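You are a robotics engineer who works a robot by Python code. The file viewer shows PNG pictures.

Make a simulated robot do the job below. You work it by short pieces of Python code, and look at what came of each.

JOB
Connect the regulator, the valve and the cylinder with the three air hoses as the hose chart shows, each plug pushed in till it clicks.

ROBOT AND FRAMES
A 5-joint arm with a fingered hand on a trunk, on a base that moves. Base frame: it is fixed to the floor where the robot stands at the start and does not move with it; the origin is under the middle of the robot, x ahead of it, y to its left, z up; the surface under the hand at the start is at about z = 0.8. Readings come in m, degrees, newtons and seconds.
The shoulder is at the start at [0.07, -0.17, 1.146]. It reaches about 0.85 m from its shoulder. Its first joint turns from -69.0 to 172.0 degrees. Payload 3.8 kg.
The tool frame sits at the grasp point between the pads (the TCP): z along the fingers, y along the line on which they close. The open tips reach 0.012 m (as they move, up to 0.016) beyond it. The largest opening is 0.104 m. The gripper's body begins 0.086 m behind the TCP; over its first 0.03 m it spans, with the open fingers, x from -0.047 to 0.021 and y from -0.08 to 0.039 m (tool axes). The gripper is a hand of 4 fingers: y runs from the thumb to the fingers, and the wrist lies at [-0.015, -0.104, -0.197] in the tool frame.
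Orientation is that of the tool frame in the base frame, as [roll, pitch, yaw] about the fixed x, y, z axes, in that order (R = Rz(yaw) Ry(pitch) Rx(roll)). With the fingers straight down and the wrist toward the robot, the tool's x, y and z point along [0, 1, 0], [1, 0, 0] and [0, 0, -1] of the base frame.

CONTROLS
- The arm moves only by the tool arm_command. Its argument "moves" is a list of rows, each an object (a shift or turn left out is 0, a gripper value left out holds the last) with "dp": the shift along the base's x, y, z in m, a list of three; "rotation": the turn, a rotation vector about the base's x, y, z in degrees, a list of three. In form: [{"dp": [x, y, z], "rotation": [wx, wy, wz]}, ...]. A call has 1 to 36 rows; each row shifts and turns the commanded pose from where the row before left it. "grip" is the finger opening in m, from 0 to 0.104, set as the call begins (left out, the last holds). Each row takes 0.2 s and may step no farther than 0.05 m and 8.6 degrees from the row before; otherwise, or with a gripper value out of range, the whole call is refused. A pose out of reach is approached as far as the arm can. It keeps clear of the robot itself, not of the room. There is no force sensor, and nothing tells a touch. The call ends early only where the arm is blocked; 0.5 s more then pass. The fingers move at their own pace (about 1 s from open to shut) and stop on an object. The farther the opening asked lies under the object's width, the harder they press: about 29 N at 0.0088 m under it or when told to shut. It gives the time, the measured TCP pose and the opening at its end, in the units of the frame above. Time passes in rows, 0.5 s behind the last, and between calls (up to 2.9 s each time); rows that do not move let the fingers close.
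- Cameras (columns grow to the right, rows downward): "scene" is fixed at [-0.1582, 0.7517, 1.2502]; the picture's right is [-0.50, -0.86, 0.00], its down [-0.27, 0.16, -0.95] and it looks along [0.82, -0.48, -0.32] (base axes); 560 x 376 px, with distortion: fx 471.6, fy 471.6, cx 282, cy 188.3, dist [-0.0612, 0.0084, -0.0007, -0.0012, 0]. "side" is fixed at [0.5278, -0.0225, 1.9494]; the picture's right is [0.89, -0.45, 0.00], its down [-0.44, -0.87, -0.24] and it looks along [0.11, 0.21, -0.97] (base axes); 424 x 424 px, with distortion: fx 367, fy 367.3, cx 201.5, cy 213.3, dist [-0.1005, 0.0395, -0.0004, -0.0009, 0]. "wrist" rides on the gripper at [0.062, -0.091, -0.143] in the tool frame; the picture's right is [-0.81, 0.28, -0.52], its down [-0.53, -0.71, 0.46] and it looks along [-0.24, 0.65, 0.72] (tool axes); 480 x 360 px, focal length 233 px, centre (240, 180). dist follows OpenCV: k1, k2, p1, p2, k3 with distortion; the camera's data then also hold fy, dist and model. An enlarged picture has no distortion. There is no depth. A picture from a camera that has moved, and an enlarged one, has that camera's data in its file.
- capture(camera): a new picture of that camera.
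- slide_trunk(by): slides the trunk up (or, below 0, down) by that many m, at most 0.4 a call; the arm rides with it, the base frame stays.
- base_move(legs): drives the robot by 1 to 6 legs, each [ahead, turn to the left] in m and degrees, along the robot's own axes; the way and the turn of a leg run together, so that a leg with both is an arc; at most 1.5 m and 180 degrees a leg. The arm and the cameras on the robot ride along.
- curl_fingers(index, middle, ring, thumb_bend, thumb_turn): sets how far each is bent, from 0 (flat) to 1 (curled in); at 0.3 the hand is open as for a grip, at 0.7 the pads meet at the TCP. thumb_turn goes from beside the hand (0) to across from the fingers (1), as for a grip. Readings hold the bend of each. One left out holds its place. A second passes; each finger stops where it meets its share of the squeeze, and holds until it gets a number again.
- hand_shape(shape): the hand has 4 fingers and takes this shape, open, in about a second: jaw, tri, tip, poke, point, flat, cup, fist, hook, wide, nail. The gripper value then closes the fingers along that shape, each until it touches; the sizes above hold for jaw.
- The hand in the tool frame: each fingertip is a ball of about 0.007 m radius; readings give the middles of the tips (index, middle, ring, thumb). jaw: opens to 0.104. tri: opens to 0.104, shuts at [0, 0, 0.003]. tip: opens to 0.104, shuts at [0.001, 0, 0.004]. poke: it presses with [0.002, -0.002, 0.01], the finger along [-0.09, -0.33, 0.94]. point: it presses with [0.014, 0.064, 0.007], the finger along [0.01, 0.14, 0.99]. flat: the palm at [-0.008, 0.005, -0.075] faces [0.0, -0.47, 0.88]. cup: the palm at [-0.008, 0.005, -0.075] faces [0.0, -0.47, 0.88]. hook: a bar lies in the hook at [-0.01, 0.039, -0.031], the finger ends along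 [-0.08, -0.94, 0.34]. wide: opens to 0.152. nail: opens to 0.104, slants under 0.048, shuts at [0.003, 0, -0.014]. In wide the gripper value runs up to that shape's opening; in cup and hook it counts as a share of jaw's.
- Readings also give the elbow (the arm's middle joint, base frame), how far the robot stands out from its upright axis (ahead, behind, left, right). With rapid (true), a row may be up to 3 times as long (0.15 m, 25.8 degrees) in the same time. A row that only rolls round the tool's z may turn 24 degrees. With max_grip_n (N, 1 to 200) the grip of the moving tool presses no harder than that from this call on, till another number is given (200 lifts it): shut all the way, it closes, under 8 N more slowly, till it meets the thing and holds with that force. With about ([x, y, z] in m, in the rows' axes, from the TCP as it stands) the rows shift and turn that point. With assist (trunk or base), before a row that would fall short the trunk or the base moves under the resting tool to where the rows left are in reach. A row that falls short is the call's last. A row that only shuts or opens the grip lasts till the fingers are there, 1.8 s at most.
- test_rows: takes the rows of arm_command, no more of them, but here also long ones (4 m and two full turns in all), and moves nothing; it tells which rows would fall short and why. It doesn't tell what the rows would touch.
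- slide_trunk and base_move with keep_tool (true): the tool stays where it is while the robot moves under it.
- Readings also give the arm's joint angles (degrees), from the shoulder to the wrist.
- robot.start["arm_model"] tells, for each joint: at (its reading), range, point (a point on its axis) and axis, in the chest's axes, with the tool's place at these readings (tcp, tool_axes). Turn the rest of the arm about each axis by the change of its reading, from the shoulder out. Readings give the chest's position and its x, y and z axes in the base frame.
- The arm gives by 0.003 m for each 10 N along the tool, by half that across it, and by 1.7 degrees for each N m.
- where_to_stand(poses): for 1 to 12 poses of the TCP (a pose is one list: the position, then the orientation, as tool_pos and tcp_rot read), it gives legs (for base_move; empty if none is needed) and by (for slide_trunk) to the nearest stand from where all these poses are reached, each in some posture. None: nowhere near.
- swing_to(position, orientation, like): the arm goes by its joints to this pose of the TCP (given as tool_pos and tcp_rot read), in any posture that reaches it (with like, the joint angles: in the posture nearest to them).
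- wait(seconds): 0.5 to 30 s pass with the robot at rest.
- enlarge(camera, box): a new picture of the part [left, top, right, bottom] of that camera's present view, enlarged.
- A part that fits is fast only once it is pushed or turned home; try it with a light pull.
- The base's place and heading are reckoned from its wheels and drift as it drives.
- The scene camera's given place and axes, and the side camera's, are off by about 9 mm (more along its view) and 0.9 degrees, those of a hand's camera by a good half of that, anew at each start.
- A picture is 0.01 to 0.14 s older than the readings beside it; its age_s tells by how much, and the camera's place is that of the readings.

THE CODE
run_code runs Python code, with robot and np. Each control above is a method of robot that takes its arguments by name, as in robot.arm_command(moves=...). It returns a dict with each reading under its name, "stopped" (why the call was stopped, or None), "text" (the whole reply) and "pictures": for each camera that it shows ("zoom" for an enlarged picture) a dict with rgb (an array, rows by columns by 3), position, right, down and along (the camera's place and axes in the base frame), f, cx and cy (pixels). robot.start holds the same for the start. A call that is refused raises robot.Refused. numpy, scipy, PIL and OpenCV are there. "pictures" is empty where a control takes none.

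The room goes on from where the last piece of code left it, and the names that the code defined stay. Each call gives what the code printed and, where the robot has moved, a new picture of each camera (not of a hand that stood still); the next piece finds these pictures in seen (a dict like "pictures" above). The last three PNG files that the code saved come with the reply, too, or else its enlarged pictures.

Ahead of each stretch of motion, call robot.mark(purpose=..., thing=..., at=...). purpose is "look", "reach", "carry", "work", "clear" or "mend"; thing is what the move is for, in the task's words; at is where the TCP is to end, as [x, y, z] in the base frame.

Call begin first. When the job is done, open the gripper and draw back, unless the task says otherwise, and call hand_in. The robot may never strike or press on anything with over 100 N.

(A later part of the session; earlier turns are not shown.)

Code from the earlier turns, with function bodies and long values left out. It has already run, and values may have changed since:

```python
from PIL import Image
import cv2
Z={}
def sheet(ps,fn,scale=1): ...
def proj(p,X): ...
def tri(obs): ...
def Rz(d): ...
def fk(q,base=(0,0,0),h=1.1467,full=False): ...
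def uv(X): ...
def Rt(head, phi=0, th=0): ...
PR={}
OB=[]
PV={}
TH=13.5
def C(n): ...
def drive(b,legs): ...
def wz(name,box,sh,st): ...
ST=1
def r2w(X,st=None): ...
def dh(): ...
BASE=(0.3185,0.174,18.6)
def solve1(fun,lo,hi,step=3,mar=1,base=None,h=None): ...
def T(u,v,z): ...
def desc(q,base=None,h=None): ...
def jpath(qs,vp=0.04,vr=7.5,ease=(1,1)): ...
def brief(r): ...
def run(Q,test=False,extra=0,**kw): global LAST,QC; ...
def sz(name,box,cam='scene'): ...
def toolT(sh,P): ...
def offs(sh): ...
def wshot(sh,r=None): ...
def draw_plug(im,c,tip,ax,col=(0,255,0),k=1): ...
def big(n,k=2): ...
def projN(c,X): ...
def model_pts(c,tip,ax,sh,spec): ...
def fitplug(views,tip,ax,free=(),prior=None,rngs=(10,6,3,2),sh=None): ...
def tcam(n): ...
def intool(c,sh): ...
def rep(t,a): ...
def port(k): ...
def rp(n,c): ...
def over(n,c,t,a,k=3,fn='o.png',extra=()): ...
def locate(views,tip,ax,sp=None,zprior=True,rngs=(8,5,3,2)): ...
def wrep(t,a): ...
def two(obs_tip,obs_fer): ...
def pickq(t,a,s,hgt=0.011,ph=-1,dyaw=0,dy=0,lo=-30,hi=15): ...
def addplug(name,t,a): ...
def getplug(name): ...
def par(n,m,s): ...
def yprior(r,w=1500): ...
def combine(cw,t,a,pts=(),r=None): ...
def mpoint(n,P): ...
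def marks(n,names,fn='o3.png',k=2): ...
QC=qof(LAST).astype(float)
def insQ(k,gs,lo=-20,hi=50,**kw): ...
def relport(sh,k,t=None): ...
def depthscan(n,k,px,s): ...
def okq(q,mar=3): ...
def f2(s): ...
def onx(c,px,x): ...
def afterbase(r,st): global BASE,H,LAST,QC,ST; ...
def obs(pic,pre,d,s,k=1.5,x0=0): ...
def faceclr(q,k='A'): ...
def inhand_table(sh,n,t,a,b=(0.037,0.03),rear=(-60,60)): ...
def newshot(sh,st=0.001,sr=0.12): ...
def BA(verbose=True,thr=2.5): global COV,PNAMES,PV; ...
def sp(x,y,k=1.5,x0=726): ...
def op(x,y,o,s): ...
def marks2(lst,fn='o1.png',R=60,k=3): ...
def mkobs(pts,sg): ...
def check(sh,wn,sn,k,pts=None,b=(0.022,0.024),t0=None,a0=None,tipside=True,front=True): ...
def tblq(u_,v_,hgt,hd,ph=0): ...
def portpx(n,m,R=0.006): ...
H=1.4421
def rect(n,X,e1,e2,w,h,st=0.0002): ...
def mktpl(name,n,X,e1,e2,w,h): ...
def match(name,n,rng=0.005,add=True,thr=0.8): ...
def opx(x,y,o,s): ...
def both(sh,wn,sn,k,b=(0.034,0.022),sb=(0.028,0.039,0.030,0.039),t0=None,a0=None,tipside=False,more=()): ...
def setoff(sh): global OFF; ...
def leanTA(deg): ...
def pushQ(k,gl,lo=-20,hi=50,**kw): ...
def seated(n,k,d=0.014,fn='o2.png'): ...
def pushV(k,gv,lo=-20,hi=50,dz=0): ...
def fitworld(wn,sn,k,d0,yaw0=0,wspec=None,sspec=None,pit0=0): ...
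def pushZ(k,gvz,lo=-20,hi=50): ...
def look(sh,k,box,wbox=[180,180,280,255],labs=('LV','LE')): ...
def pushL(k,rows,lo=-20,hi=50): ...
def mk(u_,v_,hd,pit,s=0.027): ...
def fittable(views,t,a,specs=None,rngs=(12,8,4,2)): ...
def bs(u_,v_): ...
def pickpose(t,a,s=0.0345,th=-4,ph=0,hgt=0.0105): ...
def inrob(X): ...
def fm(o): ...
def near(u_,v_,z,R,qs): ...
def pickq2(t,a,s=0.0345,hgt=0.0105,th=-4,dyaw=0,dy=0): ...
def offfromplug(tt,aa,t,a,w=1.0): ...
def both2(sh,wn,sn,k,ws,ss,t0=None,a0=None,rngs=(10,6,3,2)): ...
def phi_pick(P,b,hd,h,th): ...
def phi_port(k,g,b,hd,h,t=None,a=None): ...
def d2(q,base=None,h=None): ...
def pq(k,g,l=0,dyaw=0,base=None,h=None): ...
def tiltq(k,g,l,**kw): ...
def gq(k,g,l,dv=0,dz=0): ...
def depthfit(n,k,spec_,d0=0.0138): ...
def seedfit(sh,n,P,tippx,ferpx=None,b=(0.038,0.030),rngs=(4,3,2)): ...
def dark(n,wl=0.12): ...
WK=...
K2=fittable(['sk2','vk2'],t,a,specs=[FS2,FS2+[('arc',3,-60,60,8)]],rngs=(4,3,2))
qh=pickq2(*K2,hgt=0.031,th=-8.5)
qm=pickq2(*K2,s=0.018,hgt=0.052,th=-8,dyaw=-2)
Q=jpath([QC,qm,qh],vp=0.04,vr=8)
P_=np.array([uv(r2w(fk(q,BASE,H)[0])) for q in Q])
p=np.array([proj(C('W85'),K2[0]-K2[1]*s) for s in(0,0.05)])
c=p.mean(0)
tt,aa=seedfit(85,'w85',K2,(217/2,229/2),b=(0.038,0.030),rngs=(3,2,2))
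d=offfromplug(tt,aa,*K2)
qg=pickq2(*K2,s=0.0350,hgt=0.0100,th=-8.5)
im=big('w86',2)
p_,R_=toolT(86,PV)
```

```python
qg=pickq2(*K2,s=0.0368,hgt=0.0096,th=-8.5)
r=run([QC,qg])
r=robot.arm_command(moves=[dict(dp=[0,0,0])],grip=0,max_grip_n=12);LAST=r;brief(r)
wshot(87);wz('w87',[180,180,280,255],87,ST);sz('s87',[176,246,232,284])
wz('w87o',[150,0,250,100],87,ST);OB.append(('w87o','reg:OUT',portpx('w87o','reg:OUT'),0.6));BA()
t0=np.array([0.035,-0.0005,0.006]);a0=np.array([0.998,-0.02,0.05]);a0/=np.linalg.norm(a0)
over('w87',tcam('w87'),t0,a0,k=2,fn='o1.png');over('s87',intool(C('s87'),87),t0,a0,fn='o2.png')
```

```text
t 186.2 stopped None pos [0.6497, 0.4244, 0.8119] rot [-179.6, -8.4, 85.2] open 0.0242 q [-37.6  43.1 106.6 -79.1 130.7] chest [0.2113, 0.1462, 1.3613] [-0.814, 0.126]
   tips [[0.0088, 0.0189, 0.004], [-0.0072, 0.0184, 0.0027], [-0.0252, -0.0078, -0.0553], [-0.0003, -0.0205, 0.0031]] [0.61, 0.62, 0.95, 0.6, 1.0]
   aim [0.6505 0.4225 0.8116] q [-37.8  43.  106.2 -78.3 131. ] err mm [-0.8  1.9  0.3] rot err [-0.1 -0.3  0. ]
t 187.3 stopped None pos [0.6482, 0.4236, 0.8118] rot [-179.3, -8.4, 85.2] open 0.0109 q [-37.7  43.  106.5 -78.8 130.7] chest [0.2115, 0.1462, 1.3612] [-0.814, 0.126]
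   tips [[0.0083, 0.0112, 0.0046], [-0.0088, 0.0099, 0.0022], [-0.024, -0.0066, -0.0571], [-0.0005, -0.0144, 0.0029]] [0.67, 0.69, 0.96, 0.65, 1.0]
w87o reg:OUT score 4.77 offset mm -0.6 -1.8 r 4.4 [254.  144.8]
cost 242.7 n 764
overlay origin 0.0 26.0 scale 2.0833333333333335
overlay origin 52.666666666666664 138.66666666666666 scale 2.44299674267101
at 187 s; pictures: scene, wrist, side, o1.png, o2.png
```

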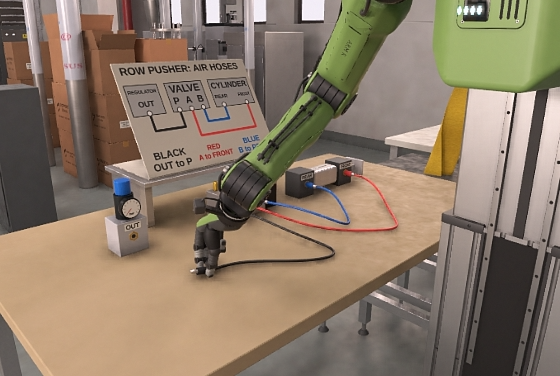

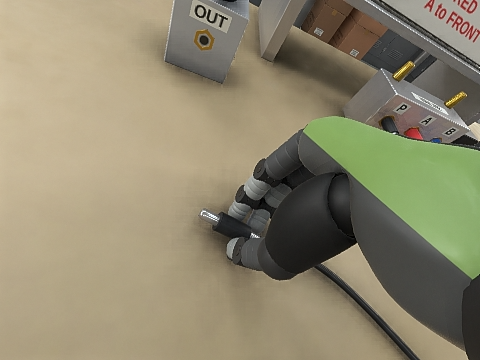

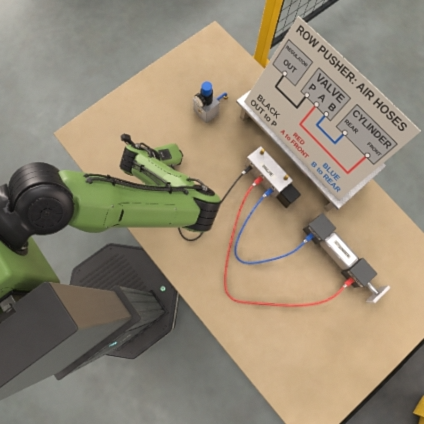

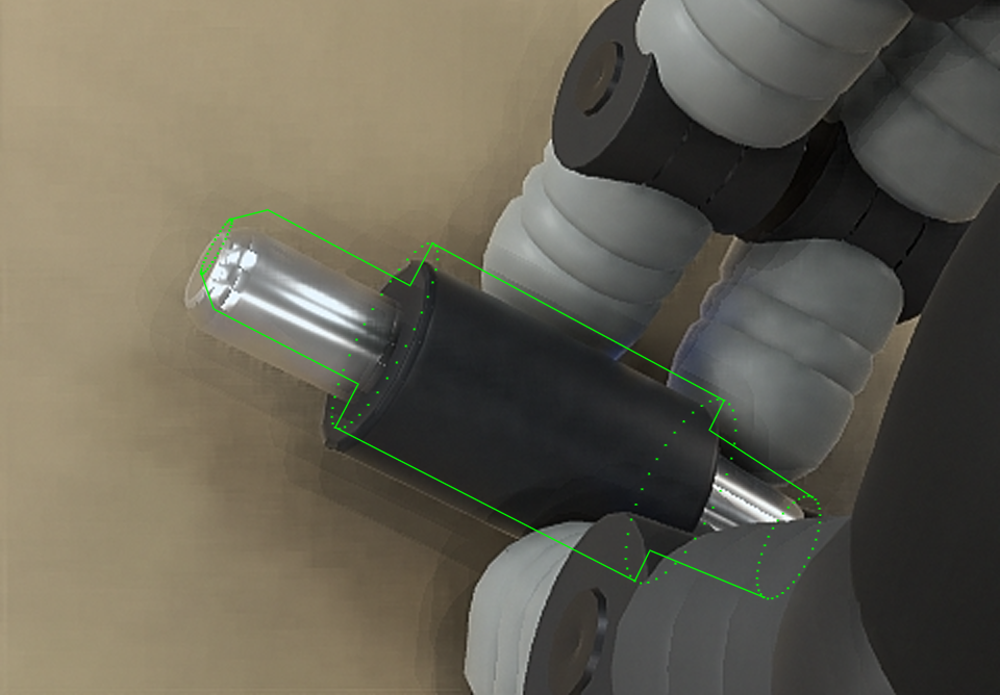

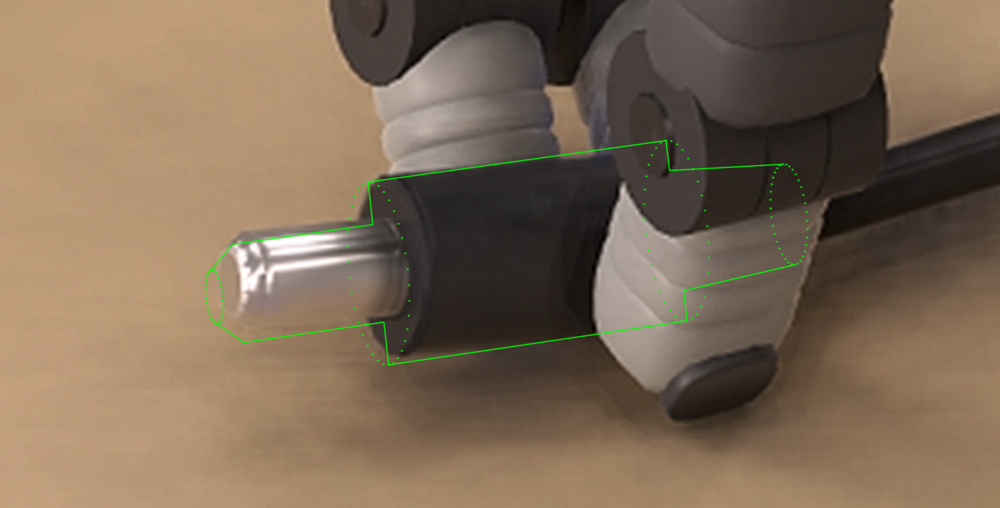

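```python
t0=np.array([0.0357,-0.0035,0.0042]);a0=np.array([0.997,-0.06,0.0]);a0/=np.linalg.norm(a0)
t,a=both2(87,'w87','s87','OUT',WK,[('side','rt',1,0.003,0.010,6),('side','rt',-1,0.003,0.010,6),('side','rb',1,0.016,0.032,8),('side','rb',-1,0.016,0.030,8)],t0,a0,rngs=(4,3,2))
TIP,AXP=t,a
for legs in([[0.08,-26]],[[0.10,-28]],[[0.12,-29]]):
    e2=drive(BASE,legs);hd=e2[2]+dh()-TH;print(legs,uv(r2w(np.r_[e2[:2],0])).round(3),round(hd,1),phi_port('OUT',0.03,e2[:2],hd,H,TIP,AXP),phi_port('OUT',-0.008,e2[:2],hd,H,TIP,AXP),phi_port('OUT',-0.025,e2[:2],hd,H,*leanTA(6)))
```

```text
median res px 0.4
tip in tool mm [35.92 -4.19  3.06] axis [ 0.9966 -0.0794 -0.0241] yaw -4.6 pitch(z) -1.4 at x=0: [ 0.   -1.33  3.93]
tip rel. port (in, left, up) mm [-178.4  -23.2  -25.9] axis yaw 78.2 pitch 9.9
overlay origin 0.0 0.0 scale 2.1802325581395348
[[0.08, -26]] [0.263 0.174 0.   ] 61.3 [(2.1, [27, 24, 54, -113, 138])] [(4.0, [34, 26, 42, -105, 135])] [(6.5, [31, 27, 47, -102, 138])]
[[0.1, -28]] [0.27  0.193 0.   ] 59.3 [] [(4.0, [31, 25, 48, -107, 135])] [(6.5, [28, 26, 52, -104, 138])]
[[0.12, -29]] [0.277 0.211 0.   ] 58.3 [] [(3.0, [28, 25, 53, -110, 134])] [(5.6, [26, 26, 57, -106, 138])]
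at 187 s; pictures: fit.png, o2.png
```

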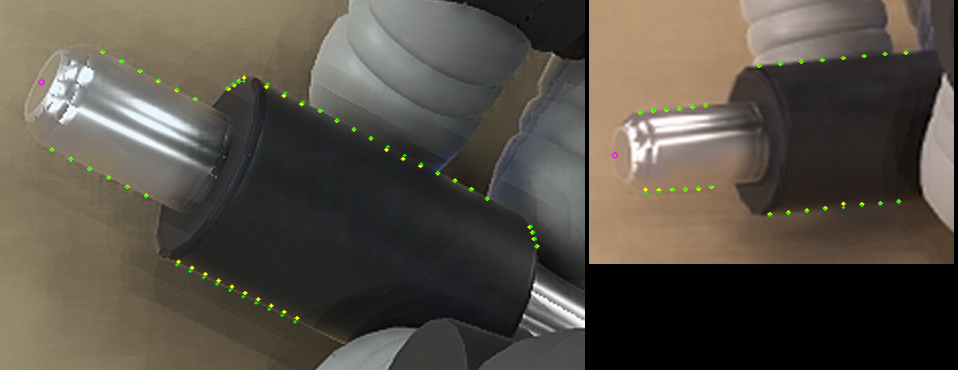

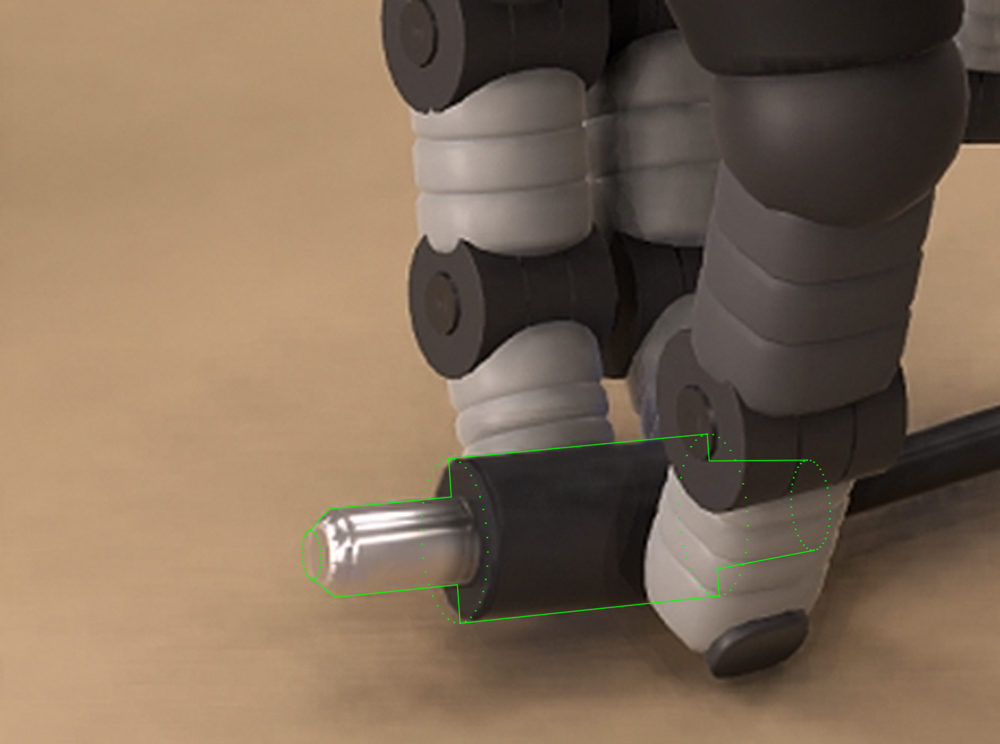

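```python
for legs in([[0.06,-27]],[[0.07,-28]]):
    e2=drive(BASE,legs);hd=e2[2]+dh()-TH;print(legs,uv(r2w(np.r_[e2[:2],0])).round(3),round(hd,1),phi_port('OUT',0.03,e2[:2],hd,H,TIP,AXP),phi_port('OUT',-0.008,e2[:2],hd,H,*leanTA(-5)),phi_port('OUT',-0.025,e2[:2],hd,H,*leanTA(6)))
pc,Rc=fk(QC,BASE,H)
q1=near(0.724,0.285,0.833,Rc,QC);q2=solve1(lambda ph:(T(0.69,0.395,0.862),Rt(58+TH-dh(),ph,-8)),-20,30)[0][1]
Q=jpath([QC,q1,q2],vp=0.03,vr=6)
for q in Q: print(desc(q))
for f in(0.33,0.66,1): print(desc(q2,drive(BASE,[[0.065*f,-27*f]])))
```

```text
[[0.06, -27]] [0.258 0.155 0.   ] 60.3 [(5.3, [31, 22, 51, -110, 138])] [(7.7, [44, 25, 25, -97, 130])] [(9.8, [35, 25, 43, -99, 138])]
[[0.07, -28]] [0.262 0.164 0.   ] 59.3 [(5.5, [29, 22, 54, -111, 138])] [(7.0, [42, 25, 29, -100, 130])] [(9.7, [33, 25, 46, -100, 138])]
q [-37.8  43.  106.2 -78.3 131. ] uvz [0.7269 0.2787 0.8116] head 73.4 th -8.5 phi 0.7
q [-38.4  44.  108.2 -79.7 131.7] uvz [0.7253 0.2823 0.821 ] head 73.8 th -9.0 phi 0.3
q [-38.6  45.  110.6 -83.6 132.5] uvz [0.7258 0.2813 0.834 ] head 73.2 th -8.5 phi -1.3
q [-34.3  43.8 110.3 -91.3 131.9] uvz [0.7315 0.2875 0.8441] head 68.8 th -7.4 phi -4.1
q [-27.6  41.3 109.2 -96.8 130.4] uvz [0.727  0.3151 0.8517] head 64.7 th -8.2 phi -3.7
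q [ -21.7   38.6  107.9 -100.5  128.8] uvz [0.7177 0.3423 0.8559] head 61.7 th -8.6 phi -2.1
q [ -16.3   35.9  106.5 -103.4  127. ] uvz [0.7053 0.3684 0.859 ] head 59.4 th -8.5 phi 0.2
q [ -12.8   34.   105.5 -105.1  125.8] uvz [0.6954 0.3861 0.861 ] head 58.1 th -8.2 phi 1.9
q [ -11.1   33.1  104.9 -105.9  125.2] uvz [0.6901 0.3948 0.862 ] head 57.6 th -8.0 phi 2.8
q [ -11.1   33.1  104.9 -105.9  125.2] uvz [0.7334 0.343  0.862 ] head 48.7 th -8.0 phi 2.8
q [ -11.1   33.1  104.9 -105.9  125.2] uvz [0.7681 0.2851 0.862 ] head 39.8 th -8.0 phi 2.8
q [ -11.1   33.1  104.9 -105.9  125.2] uvz [0.7941 0.2206 0.862 ] head 30.6 th -8.0 phi 2.8
at 187 s; pictures: none, as the robot has not moved
```

```python
XO=port('OUT')[0]
robot.mark(purpose='carry',thing='black hose plug to regulator port OUT',at=[float(XO[0]-0.04),float(XO[1]-0.01),0.845])
r=run(Q)
r=robot.base_move(legs=[[0.07,-27]]);afterbase(r,10);PR['st10_a']=(PR['st10_a'][0]-0.9,2.0)+tuple(PR['st10_a'][2:]);PV['st10_a']=PR['st10_a'][0];print(desc(QC))
wshot(88);wz('w88',[180,180,280,255],88,ST)
marks('W88',['reg:OUT','reg:bfr','reg:tfr','val:tfl','val:bfl','val:bbl','val:tbl','val:tfr','fr:LV'],k=2);over('w88',tcam('w88'),TIP,AXP,k=2,fn='o1.png')
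```

```text
t 189.5 stopped None pos [0.5891, 0.5301, 0.8605] rot [-177.1, -7.8, 69.4] open 0.0071 q [ -10.8   32.9  104.8 -106.1  124.9] chest [0.2125, 0.1463, 1.3611] [-0.814, 0.126]
   tips [[0.0085, 0.009, 0.0048], [-0.0098, 0.0098, 0.0031], [-0.0246, -0.0052, -0.0653], [-0.0014, -0.0137, 0.0029]] [0.66, 0.68, 1.0, 0.66, 1.0]
   aim [0.5908 0.5287 0.862 ] q [ -11.1   33.1  104.9 -105.9  125.2] err mm [-1.7  1.4 -1.5] rot err [-0.1  0.2  0. ]
t 191.4 stopped None pos [0.7233, 0.3938, 0.8604] rot [-177.0, -7.9, 43.1] open 0.0071 q [ -10.7   32.9  104.8 -106.3  125.1] chest [0.2161, 0.2147, 1.3624] [-0.814, 0.126]
   tips [[0.0085, 0.009, 0.0048], [-0.0098, 0.0098, 0.0031], [-0.0246, -0.0052, -0.0653], [-0.0014, -0.0137, 0.0029]] [0.66, 0.68, 1.0, 0.66, 1.0]
[0.2132, 0.2204, 73.2] [[0.2917, 0.9565, -0.0001], [-0.9565, 0.2917, 0.0002], [0.0002, 0.0, 1.0]]
BASE (0.2161, 0.2147, 73.04007524109895) 1.3624 FK-read [0.4387 0.0291 2.0815]
q [ -10.7   32.9  104.8 -106.3  125.1] uvz [0.7939 0.2272 0.8625] head 30.4 th -7.9 phi 2.9
reg:OUT [ -5.  182.5]
reg:bfr [ 68.7 187.3]
reg:tfr [ 45.9 128.3]
val:tfl [263.7  79.7]
val:bfl [237.9 124.7]
val:bbl [212.9  94.3]
val:tbl [232.3  44.5]
val:tfr [326.7  65.6]
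fr:LV [285.9  63. ]
overlay origin 0.0 32.5 scale 2.0833333333333335
at 191 s; pictures: scene, wrist, side, o3.png, o1.png
```

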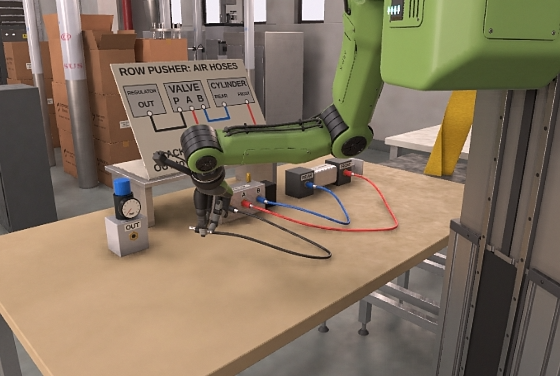

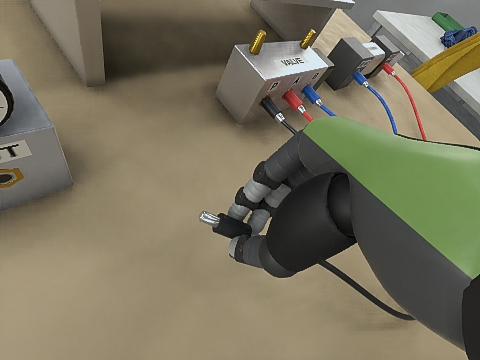

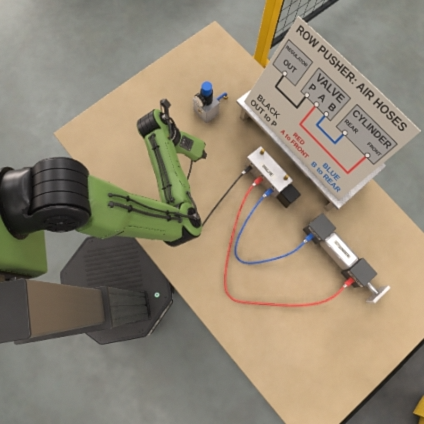

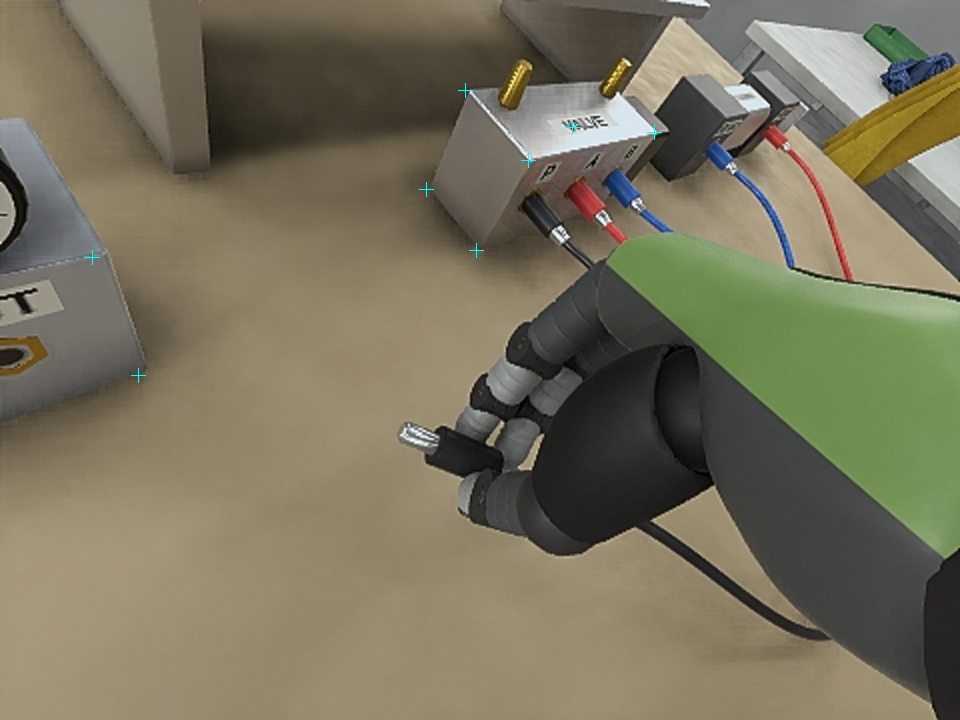

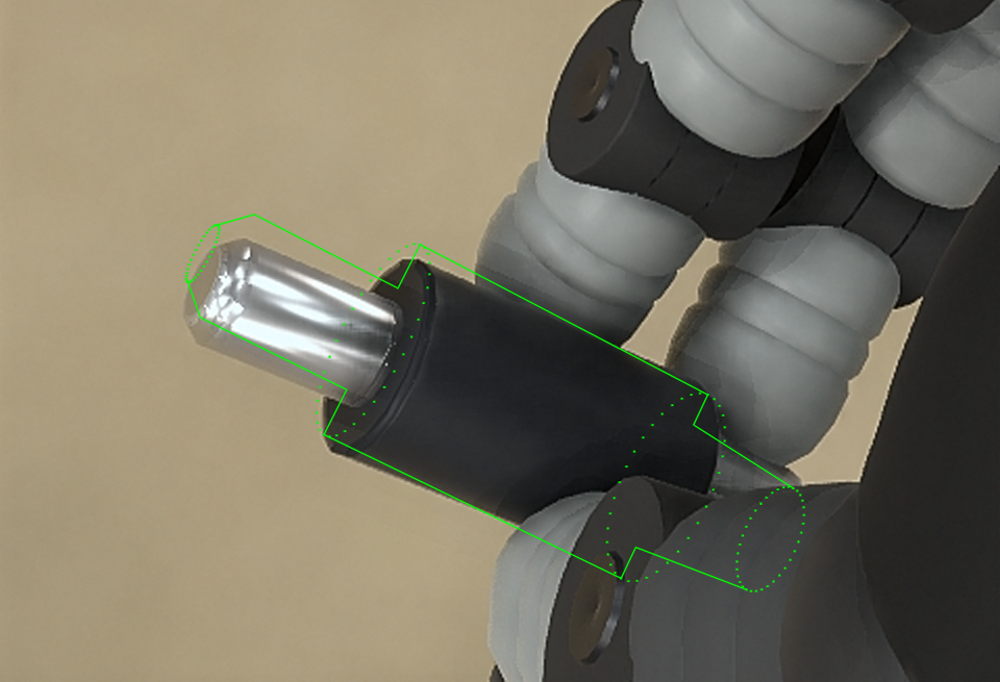

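```python
obs('W88','',{'reg:OUT':(10,357),'reg:bfr':(147,368),'reg:tfr':(106,251),'val:tfl':(533,158),'val:bfl':(479,245),'val:bbl':(431,186),'val:tbl':(472,89),'val:tfr':(657,131)},0.6,k=2);BA()
print([round(PV[f'st10_{k}'],4) for k in 'xya'],offs(88),uv(r2w(np.r_[BASE[:2],0])),BASE[2]+dh()-TH)
sz('s88',[180,214,225,244])
t0=np.array([0.0353,-0.0062,0.003]);a0=np.array([0.99,-0.14,-0.03]);a0/=np.linalg.norm(a0)
t,a=both2(88,'w88','s88','OUT',WK,[('side','rt',1,0.003,0.010,6),('side','rt',-1,0.003,0.010,6),('side','rb',1,0.016,0.020,3),('side','rb',-1,0.016,0.022,4),('side','rb',1,0.036,0.039,3)],t0,a0,rngs=(6,4,3,2))
```

```text
cost 259.5 n 780
[np.float64(-0.0033), np.float64(0.0069), np.float64(1.0309)] (array([-0.0002,  0.0007, -0.0018]), array([ 0.0507,  0.122 , -0.2052])) [0.2586 0.1659 0.    ] 60.57096537407652
median res px 0.65
tip in tool mm [36.25 -6.85  1.96] axis [ 0.989  -0.1454 -0.027 ] yaw -8.4 pitch(z) -1.5 at x=0: [ 0.   -1.52  2.95]
tip rel. port (in, left, up) mm [-89.1 -81.6  24. ] axis yaw 38.8 pitch 9.7
overlay origin 0.0 64.66666666666667 scale 2.0604395604395602
at 191 s; pictures: fit.png, o2.png
```

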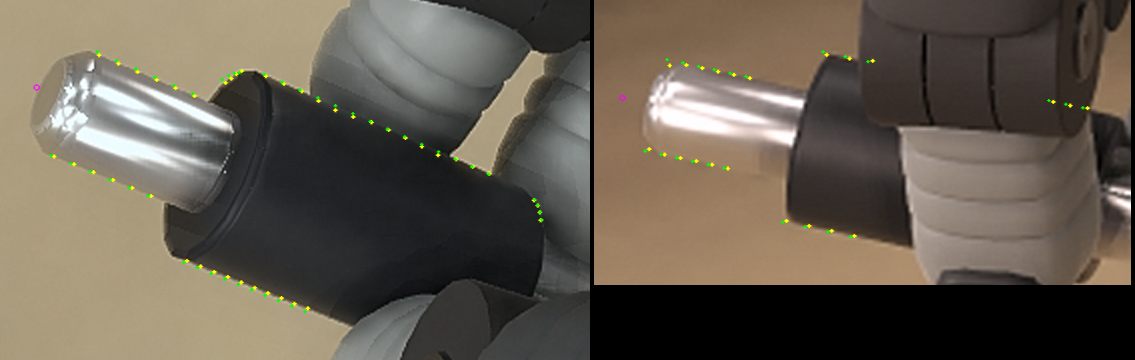

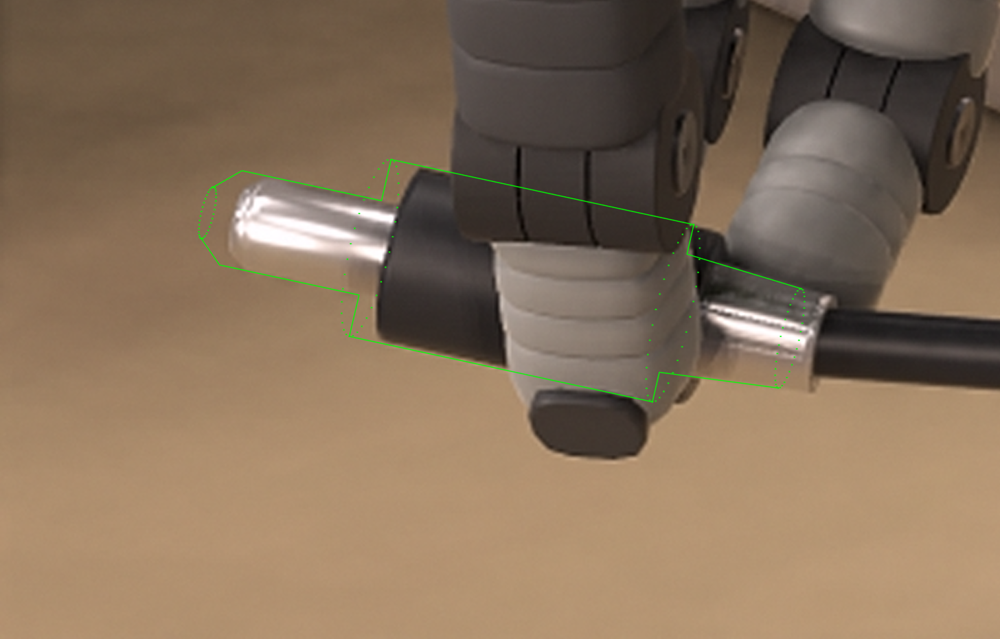

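```python
TIP=np.array([0.0359,-0.0064,0.0028]);AXP=a;OFF=np.array([-0.001,-0.0005,-0.001])
qb=tiltq('OUT',0.008,2);qa=tiltq('OUT',0.05,6,dv=-0.008,dz=0.005,dyaw=8)
Q=jpath([QC,qa,qb],vp=0.03,vr=6)
for q in Q:
    p,R=fk(q,BASE,H);print(desc(q),uv(r2w(p+R@np.array([0.062,-0.091,-0.143]))).round(3))
print(desc(gq('OUT',-0.004,1)));print(desc(gq('OUT',-0.008,4)));print(desc(gq('OUT',-0.023,7)))
kn=tri([(C('sreg'),(495/2,83/2)),(C('side_now'),(206.5,86))]);print('knob top',uv(kn[0]),kn[1])
```

```text
q [ -10.7   32.9  104.8 -106.3  125.1] uvz [0.793  0.2312 0.8625] head 30.6 th -7.9 phi 2.9 [0.786 0.324 1.017]
q [ -10.2   31.9  104.7 -107.4  126.5] uvz [0.7871 0.2341 0.8604] head 28.6 th -7.8 phi 3.5 [0.784 0.326 1.016]
q [  -8.6   30.   103.7 -109.2  129.2] uvz [0.779  0.2412 0.8563] head 24.4 th -7.6 phi 4.7 [0.784 0.33  1.013]
q [  -5.3   27.7  100.4 -111.1  132.8] uvz [0.7754 0.2546 0.8505] head 18.5 th -7.3 phi 5.9 [0.791 0.34  1.009]
q [  -0.4   25.7   95.  -112.4  135.9] uvz [0.7805 0.2721 0.8451] head 12.6 th -6.8 phi 6.7 [0.807 0.353 1.004]
q [   6.2   24.2   86.9 -113.1  138.5] uvz [0.7941 0.2934 0.8417] head 6.7 th -6.0 phi 7.0 [0.831 0.371 1.   ]
q [  14.1   23.4   76.6 -113.3  140. ] uvz [0.8142 0.3149 0.8431] head 1.4 th -4.5 phi 6.5 [0.862 0.39  1.   ]
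q [  22.8   23.4   63.7 -112.1  140.2] uvz [0.8385 0.3306 0.8462] head -3.1 th -2.4 phi 5.5 [0.898 0.404 1.   ]
q [  29.7   23.9   51.2 -108.6  140.3] uvz [0.858  0.3357 0.8436] head -6.5 th -0.8 phi 4.8 [0.927 0.407 0.994]
q [  33.4   24.2   44.5 -106.7  140.3] uvz [0.8662 0.3366 0.8435] head -8.3 th 0.2 phi 4.4 [0.94  0.406 0.993]
q [  36.8   25.    38.3 -103.8  138.3] uvz [0.8783 0.3365 0.8447] head -8.3 th 1.3 phi 4.8
q [  34.3   25.1   42.9 -103.7  140.4] uvz [0.8821 0.3364 0.8447] head -8.5 th -1.6 phi 6.0
q [  34.2   25.8   42.8 -100.8  141.5] uvz [0.8969 0.3364 0.8446] head -9.0 th -4.3 phi 7.9
knob top [0.9374 0.3369 0.9585] [0.002 0.002]
at 191 s; pictures: none, as the robot has not moved
```

```python
qm=solve1(lambda ph:(T(0.797,0.275,0.849),Rt(13+TH-dh(),ph,-7)),-20,30)[0][1]
Q=jpath([QC,qm,qa,qb],vp=0.03,vr=6)
P_=np.array([uv(r2w(fk(q,BASE,H)[0])) for q in Q]);print(P_.round(3),np.array(Q)[:,3].min());assert np.array(Q)[:,3].min()>-114 and P_[:,0].max()<0.868
robot.mark(purpose='carry',thing='black hose plug to regulator port OUT',at=[float(v) for v in r2w(fk(qb,BASE,H)[0])])
r=run(Q)
p=proj(C('sc_now'),XO);SBO=[int(p[0]-16),int(p[1]-16),int(p[0]+38),int(p[1]+20)]
wshot(89);wz('w89',[180,180,280,255],89,ST);sz('s89',SBO);wz('w89r',[40,90,260,300],89,ST)
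marks('w89r',['reg:OUT','reg:bfl','reg:bfr','reg:tfl','reg:tfr','reg:tbl','reg:tbr','reg:bbl'],k=2)
over('s89',intool(C('s89'),89),TIP,AXP,fn='o2.png',extra=[toolT(89,PV)[1].T@(XO-toolT(89,PV)[0])]);over('w89',tcam('w89'),TIP,AXP,k=2,fn='o1.png')
```

```text
[[0.793 0.231 0.862]
 [0.791 0.235 0.861]
 [0.788 0.242 0.858]
 [0.79  0.255 0.853]
 [0.796 0.272 0.849]
 [0.805 0.295 0.846]
 [0.816 0.316 0.845]
 [0.838 0.331 0.846]
 [0.857 0.336 0.844]
 [0.866 0.337 0.843]] -113.25359970159033
t 194.4 stopped None pos [0.7722, 0.512, 0.8403] rot [-175.7, 0.1, 4.2] open 0.0059 q [  33.    24.2   44.9 -106.8  140.3] chest [0.2163, 0.2146, 1.3624] [-0.814, 0.126]
   tips [[0.0099, 0.0083, 0.0044], [-0.008, 0.0111, 0.0038], [-0.0248, -0.0051, -0.0659], [-0.0019, -0.0131, 0.0031]] [0.67, 0.67, 1.0, 0.66, 1.0]
   aim [0.7725 0.5126 0.8435] q [  33.4   24.2   44.5 -106.7  140.3] err mm [-0.3 -0.6 -3.2] rot err [-0.1 -0.1  0.1]
reg:OUT [308.  209.7]
reg:bfl [249.8 308.6]
reg:bfr [300.5 172.3]
reg:tfl [310.5 279.9]
reg:tfr [365.3  98.7]
reg:tbl [ 76.4 200.4]
reg:tbr [207.7  14.6]
reg:bbl [ 97.5 263.3]
overlay origin 102.66666666666667 83.33333333333333 scale 3.1047865459249677
overlay origin 0.0 43.5 scale 2.0833333333333335
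at 194 s; pictures: scene, wrist, side, o3.png, o2.png, o1.png
```

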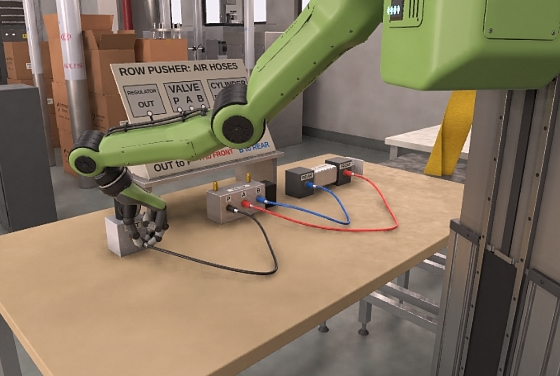

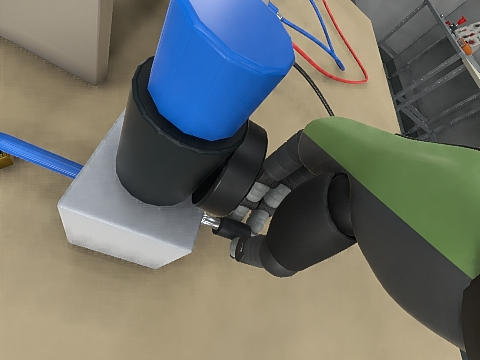

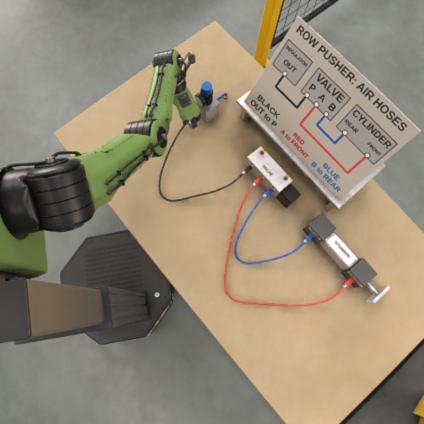

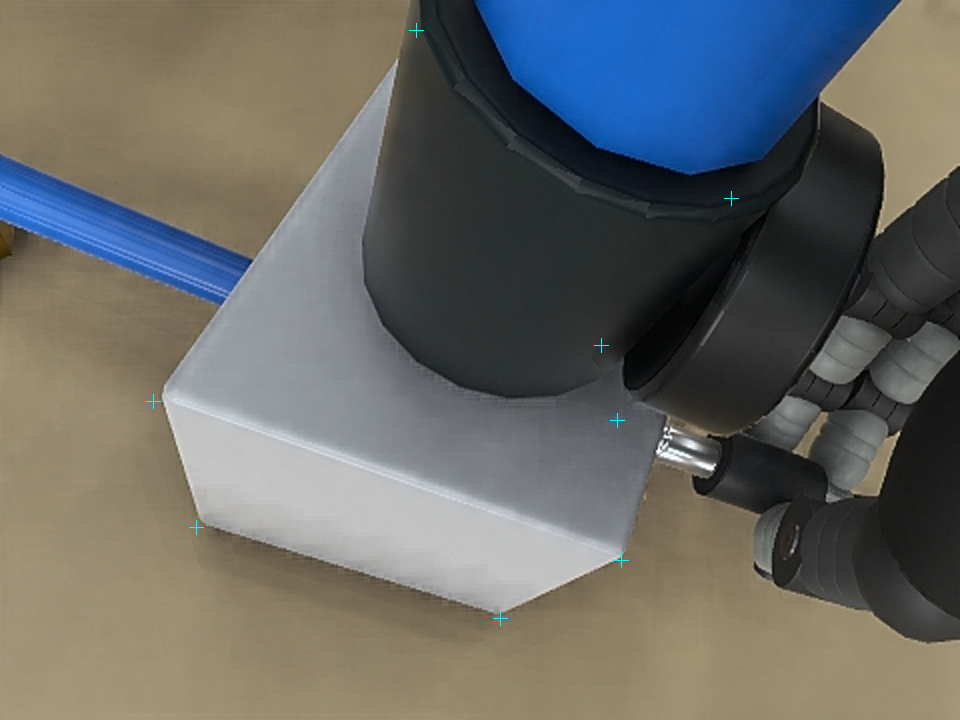

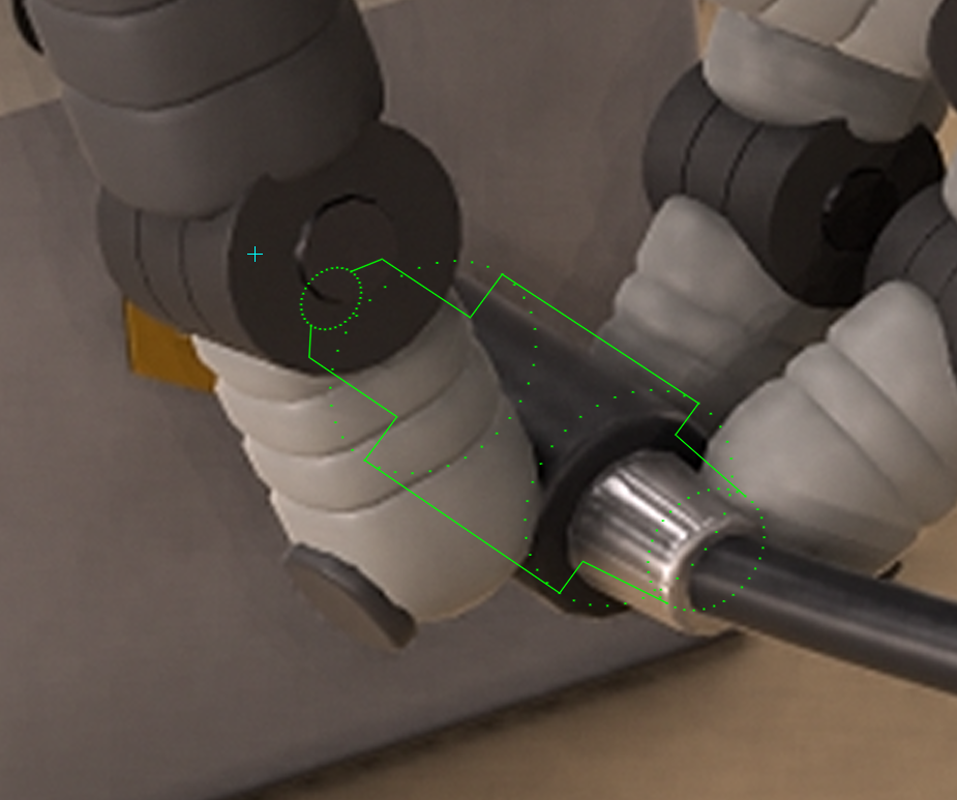

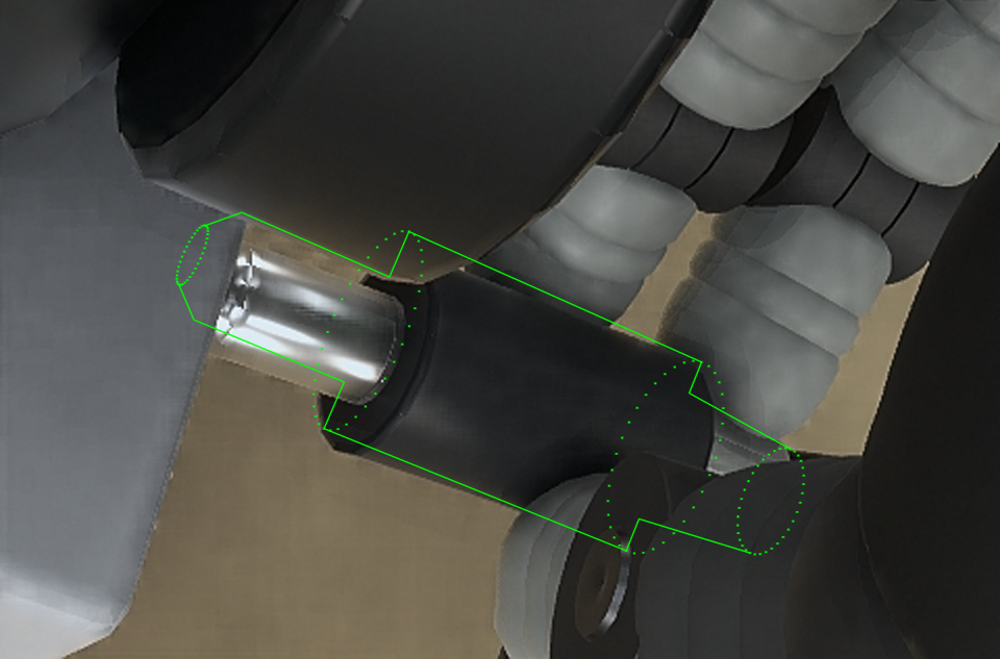

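```python
wz('w89a',[45,180,125,260],89,ST);wz('w89b',[135,215,215,275],89,ST)
def enh(n,box,k,g=0.6,mx=200):
    im=Z[n]['rgb'].astype(float)[box[1]:box[3],box[0]:box[2]];im=np.clip((im/mx)**g*255,0,255).astype(np.uint8);return np.array(Image.fromarray(im).resize((im.shape[1]*k,im.shape[0]*k),Image.BICUBIC))
ims=[]
for n,ms in(('w89a',['reg:tbl','reg:bbl']),('w89b',['reg:tfl','reg:bfl'])):
    im=big(n,1).copy()
    for m in ms:
        p=proj(C(n),mpoint(m,PV));print(n,m,p.round(1));cv2.drawMarker(im,tuple(p.round().astype(int).tolist()),(0,255,0),cv2.MARKER_CROSS,8,1)
    ims.append(im)
sheet(ims,'c.png',1.6)
Image.fromarray(enh('s89',(220,150,380,310),6,0.6,150)).save('d.png')
for o in OB:
    if o[1].startswith('reg:t') or o[1].startswith('reg:b'): print(o[0],o[1],(proj(C(o[0]),mpoint(o[1],PV))-o[2]).round(1),end='; ')
```

```text
w89a reg:tbl [102.9 120.9]
w89a reg:bbl [158.5 286.2]
w89b reg:tfl [336.5 229.7]
w89b reg:bfl [124.2 329.9]
s_reg reg:tbl [ 0.3 -1.2]; s_reg reg:tfl [-0.8 -0.5]; s_reg reg:tfr [-1.   0.4]; s_reg reg:bfl [ 1.7 -0.4]; s_reg reg:bfr [-0.4 -2. ]; s_reg reg:bbl [ 0.7 -1.5]; t_reg reg:tfl [-0.1 -1.4]; t_reg reg:tfr [-1.4 -1. ]; t_reg reg:tbr [-0.7  1.1]; t_reg reg:bfr [-1.5  0.4]; t_reg reg:bfl [-0.7  0.3]; t_reg reg:bbr [-0.4 -1.5]; w73v reg:bfr [ 0.1 -0.6]; w73v reg:bfl [0.1 0.3]; w84o reg:bfl [-0.  -0.7]; w84o reg:bfr [-0.5 -0.4]; w84o reg:tfl [0.4 0.3]; w84o reg:tfr [-0.5  0. ]; w84o reg:tbl [-0.4 -0.1]; w84o reg:bbl [0.1 0.1]; W88 reg:bfr [0.6 0.2]; W88 reg:tfr [ 0.8 -0.3];
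at 194 s; pictures: c.png, d.png
```

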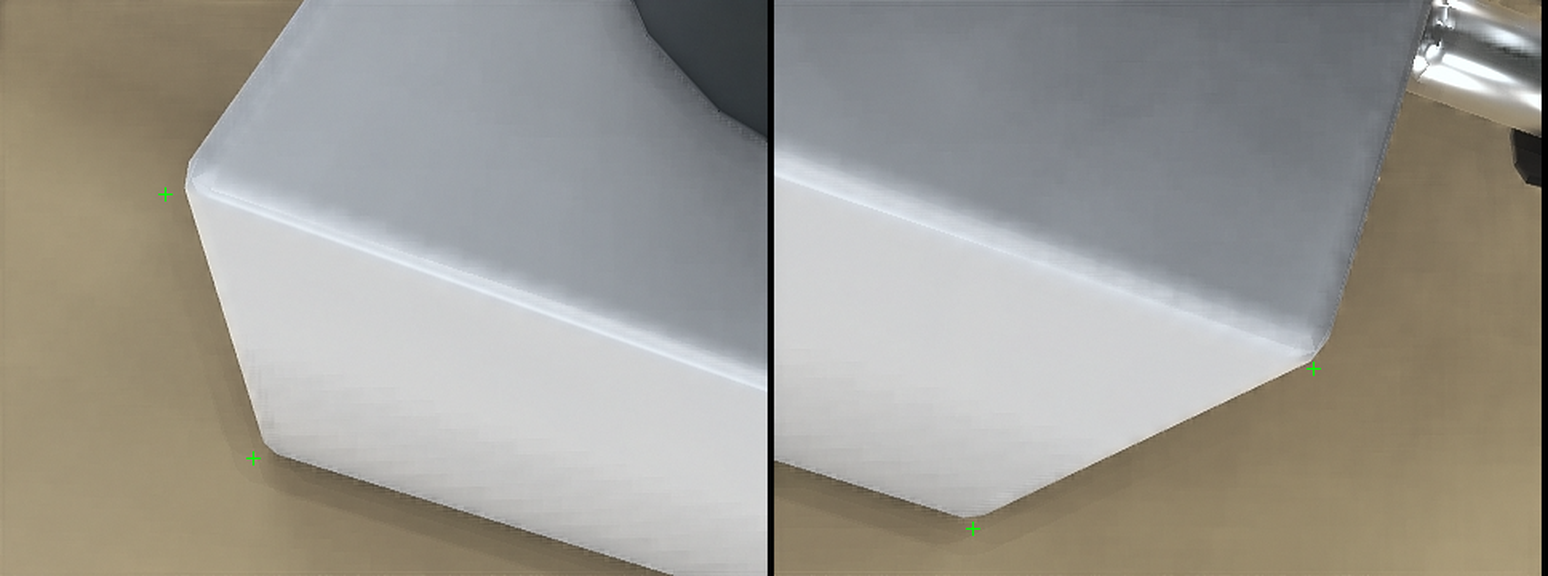

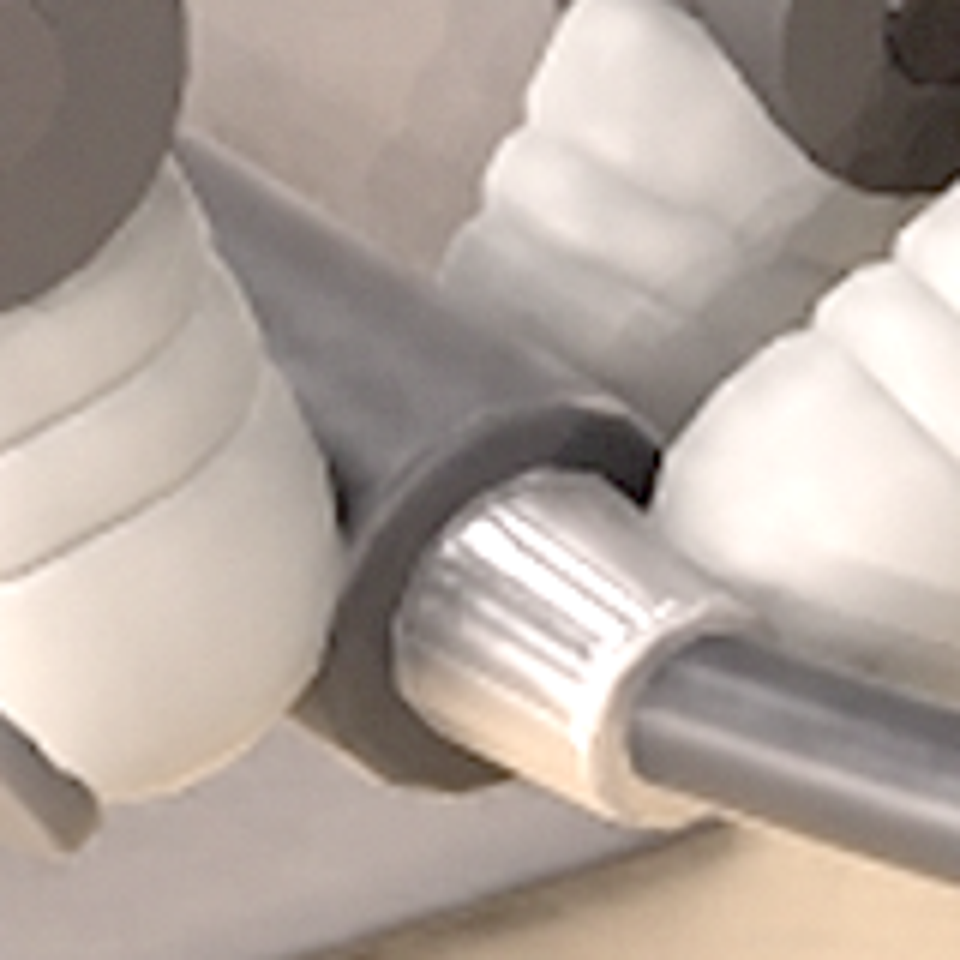

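```python
obs('w89a','reg:',dict(tbl=(181,177),bbl=(267,452)),1.5,k=1.6);obs('w89b','reg:',dict(tfl=(1328-774.4,355),bfl=(972-774.4,521)),1.5,k=1.6)
BA();print(offs(89))
def e6(x,y,o=(220,150),k=6): return np.array([o[0]+(x+.5)/k-.5,o[1]+(y+.5)/k-.5])
def joint(sh,wn,sn,k,ws,pts,sides,t0,a0,rngs=(4,3,2),wp=1.5,extra=None):
    cw=tcam(wn);cs=intool(C(sn),sh);yp=yprior(LAST,500)
    def pr(t,a,s):
        o=[]
        for s_,px in pts: o+=list((proj(cs,t-a*s_)-px)*wp)
        for sg,px in sides:
            A,B=model_pts(cs,t,a,s,[('side','rb',sg,0.02,0.038,2)]);u0,u1=projN(cs,A);d=(u1-u0)/np.linalg.norm(u1-u0);o.append(((px-u0)@np.array([-d[1],d[0]]))*wp)
        if extra: o+=list(extra(t,a))
        return np.array(o+list(yp(t,a,s)[:2]))
    t,a,s=fitplug([(wn,cw,ws)],t0,a0,prior=pr,rngs=rngs);rep(t,a);print('scene res px',(pr(t,a,s)/wp).round(1))
    p_,R_=toolT(sh,PV);X,yw=port(k);d=Rz(-yw)@(p_+R_@t-X);aw=Rz(-yw)@R_@a
    print('tip rel. port (in, left, up) mm',(d*1000).round(1),'axis yaw %.1f pitch %.1f'%(np.degrees(np.arctan2(aw[1],aw[0])),np.degrees(np.arcsin(aw[2]))))
    over(sn,cs,t,a,fn='o2.png',extra=[R_.T@(X-p_)]);over(wn,cw,t,a,k=2,fn='o1.png');return t,a
WO=[('side','rb',1,0.022,0.036,10),('side','rb',-1,0.0155,0.027,10),('side','rt',1,0.005,0.011,6),('side','rt',-1,0.005,0.011,6),('arc',3,-125,-95,4),('arc',5,45,70,4)]
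t0=np.array([0.035,-0.0088,0.0035]);a0=np.array([0.977,-0.21,-0.03]);a0/=np.linalg.norm(a0)
t,a=joint(89,'w89','s89','OUT',WO,[(0.05,e6(680,712)),(0.04,e6(500,595))],[(1,e6(190,133)),(1,e6(435,277)),(-1,e6(300,716)),(-1,e6(370,768))],t0,a0)
```

```text
cost 275.2 n 788
(array([ 0.0003, -0.0018, -0.0031]), array([-0.2209, -0.0499,  0.1194]))
median res px 0.5
tip in tool mm [35.5  -9.27  1.18] axis [ 0.9695 -0.2282 -0.089 ] yaw -13.2 pitch(z) -5.1 at x=0: [ 0.   -0.92  4.43]
scene res px [ 0.  -0.3  1.5  0.8  0.1 -1.5 -2.3 -1.4  0.2  0.1]
tip rel. port (in, left, up) mm [-6.9  1.5 -0.4] axis yaw 4.8 pitch 5.9
overlay origin 102.33333333333333 83.33333333333333 scale 3.007518796992481
overlay origin 0.0 55.0 scale 2.0833333333333335
at 194 s; pictures: fit.png, o2.png, o1.png
```

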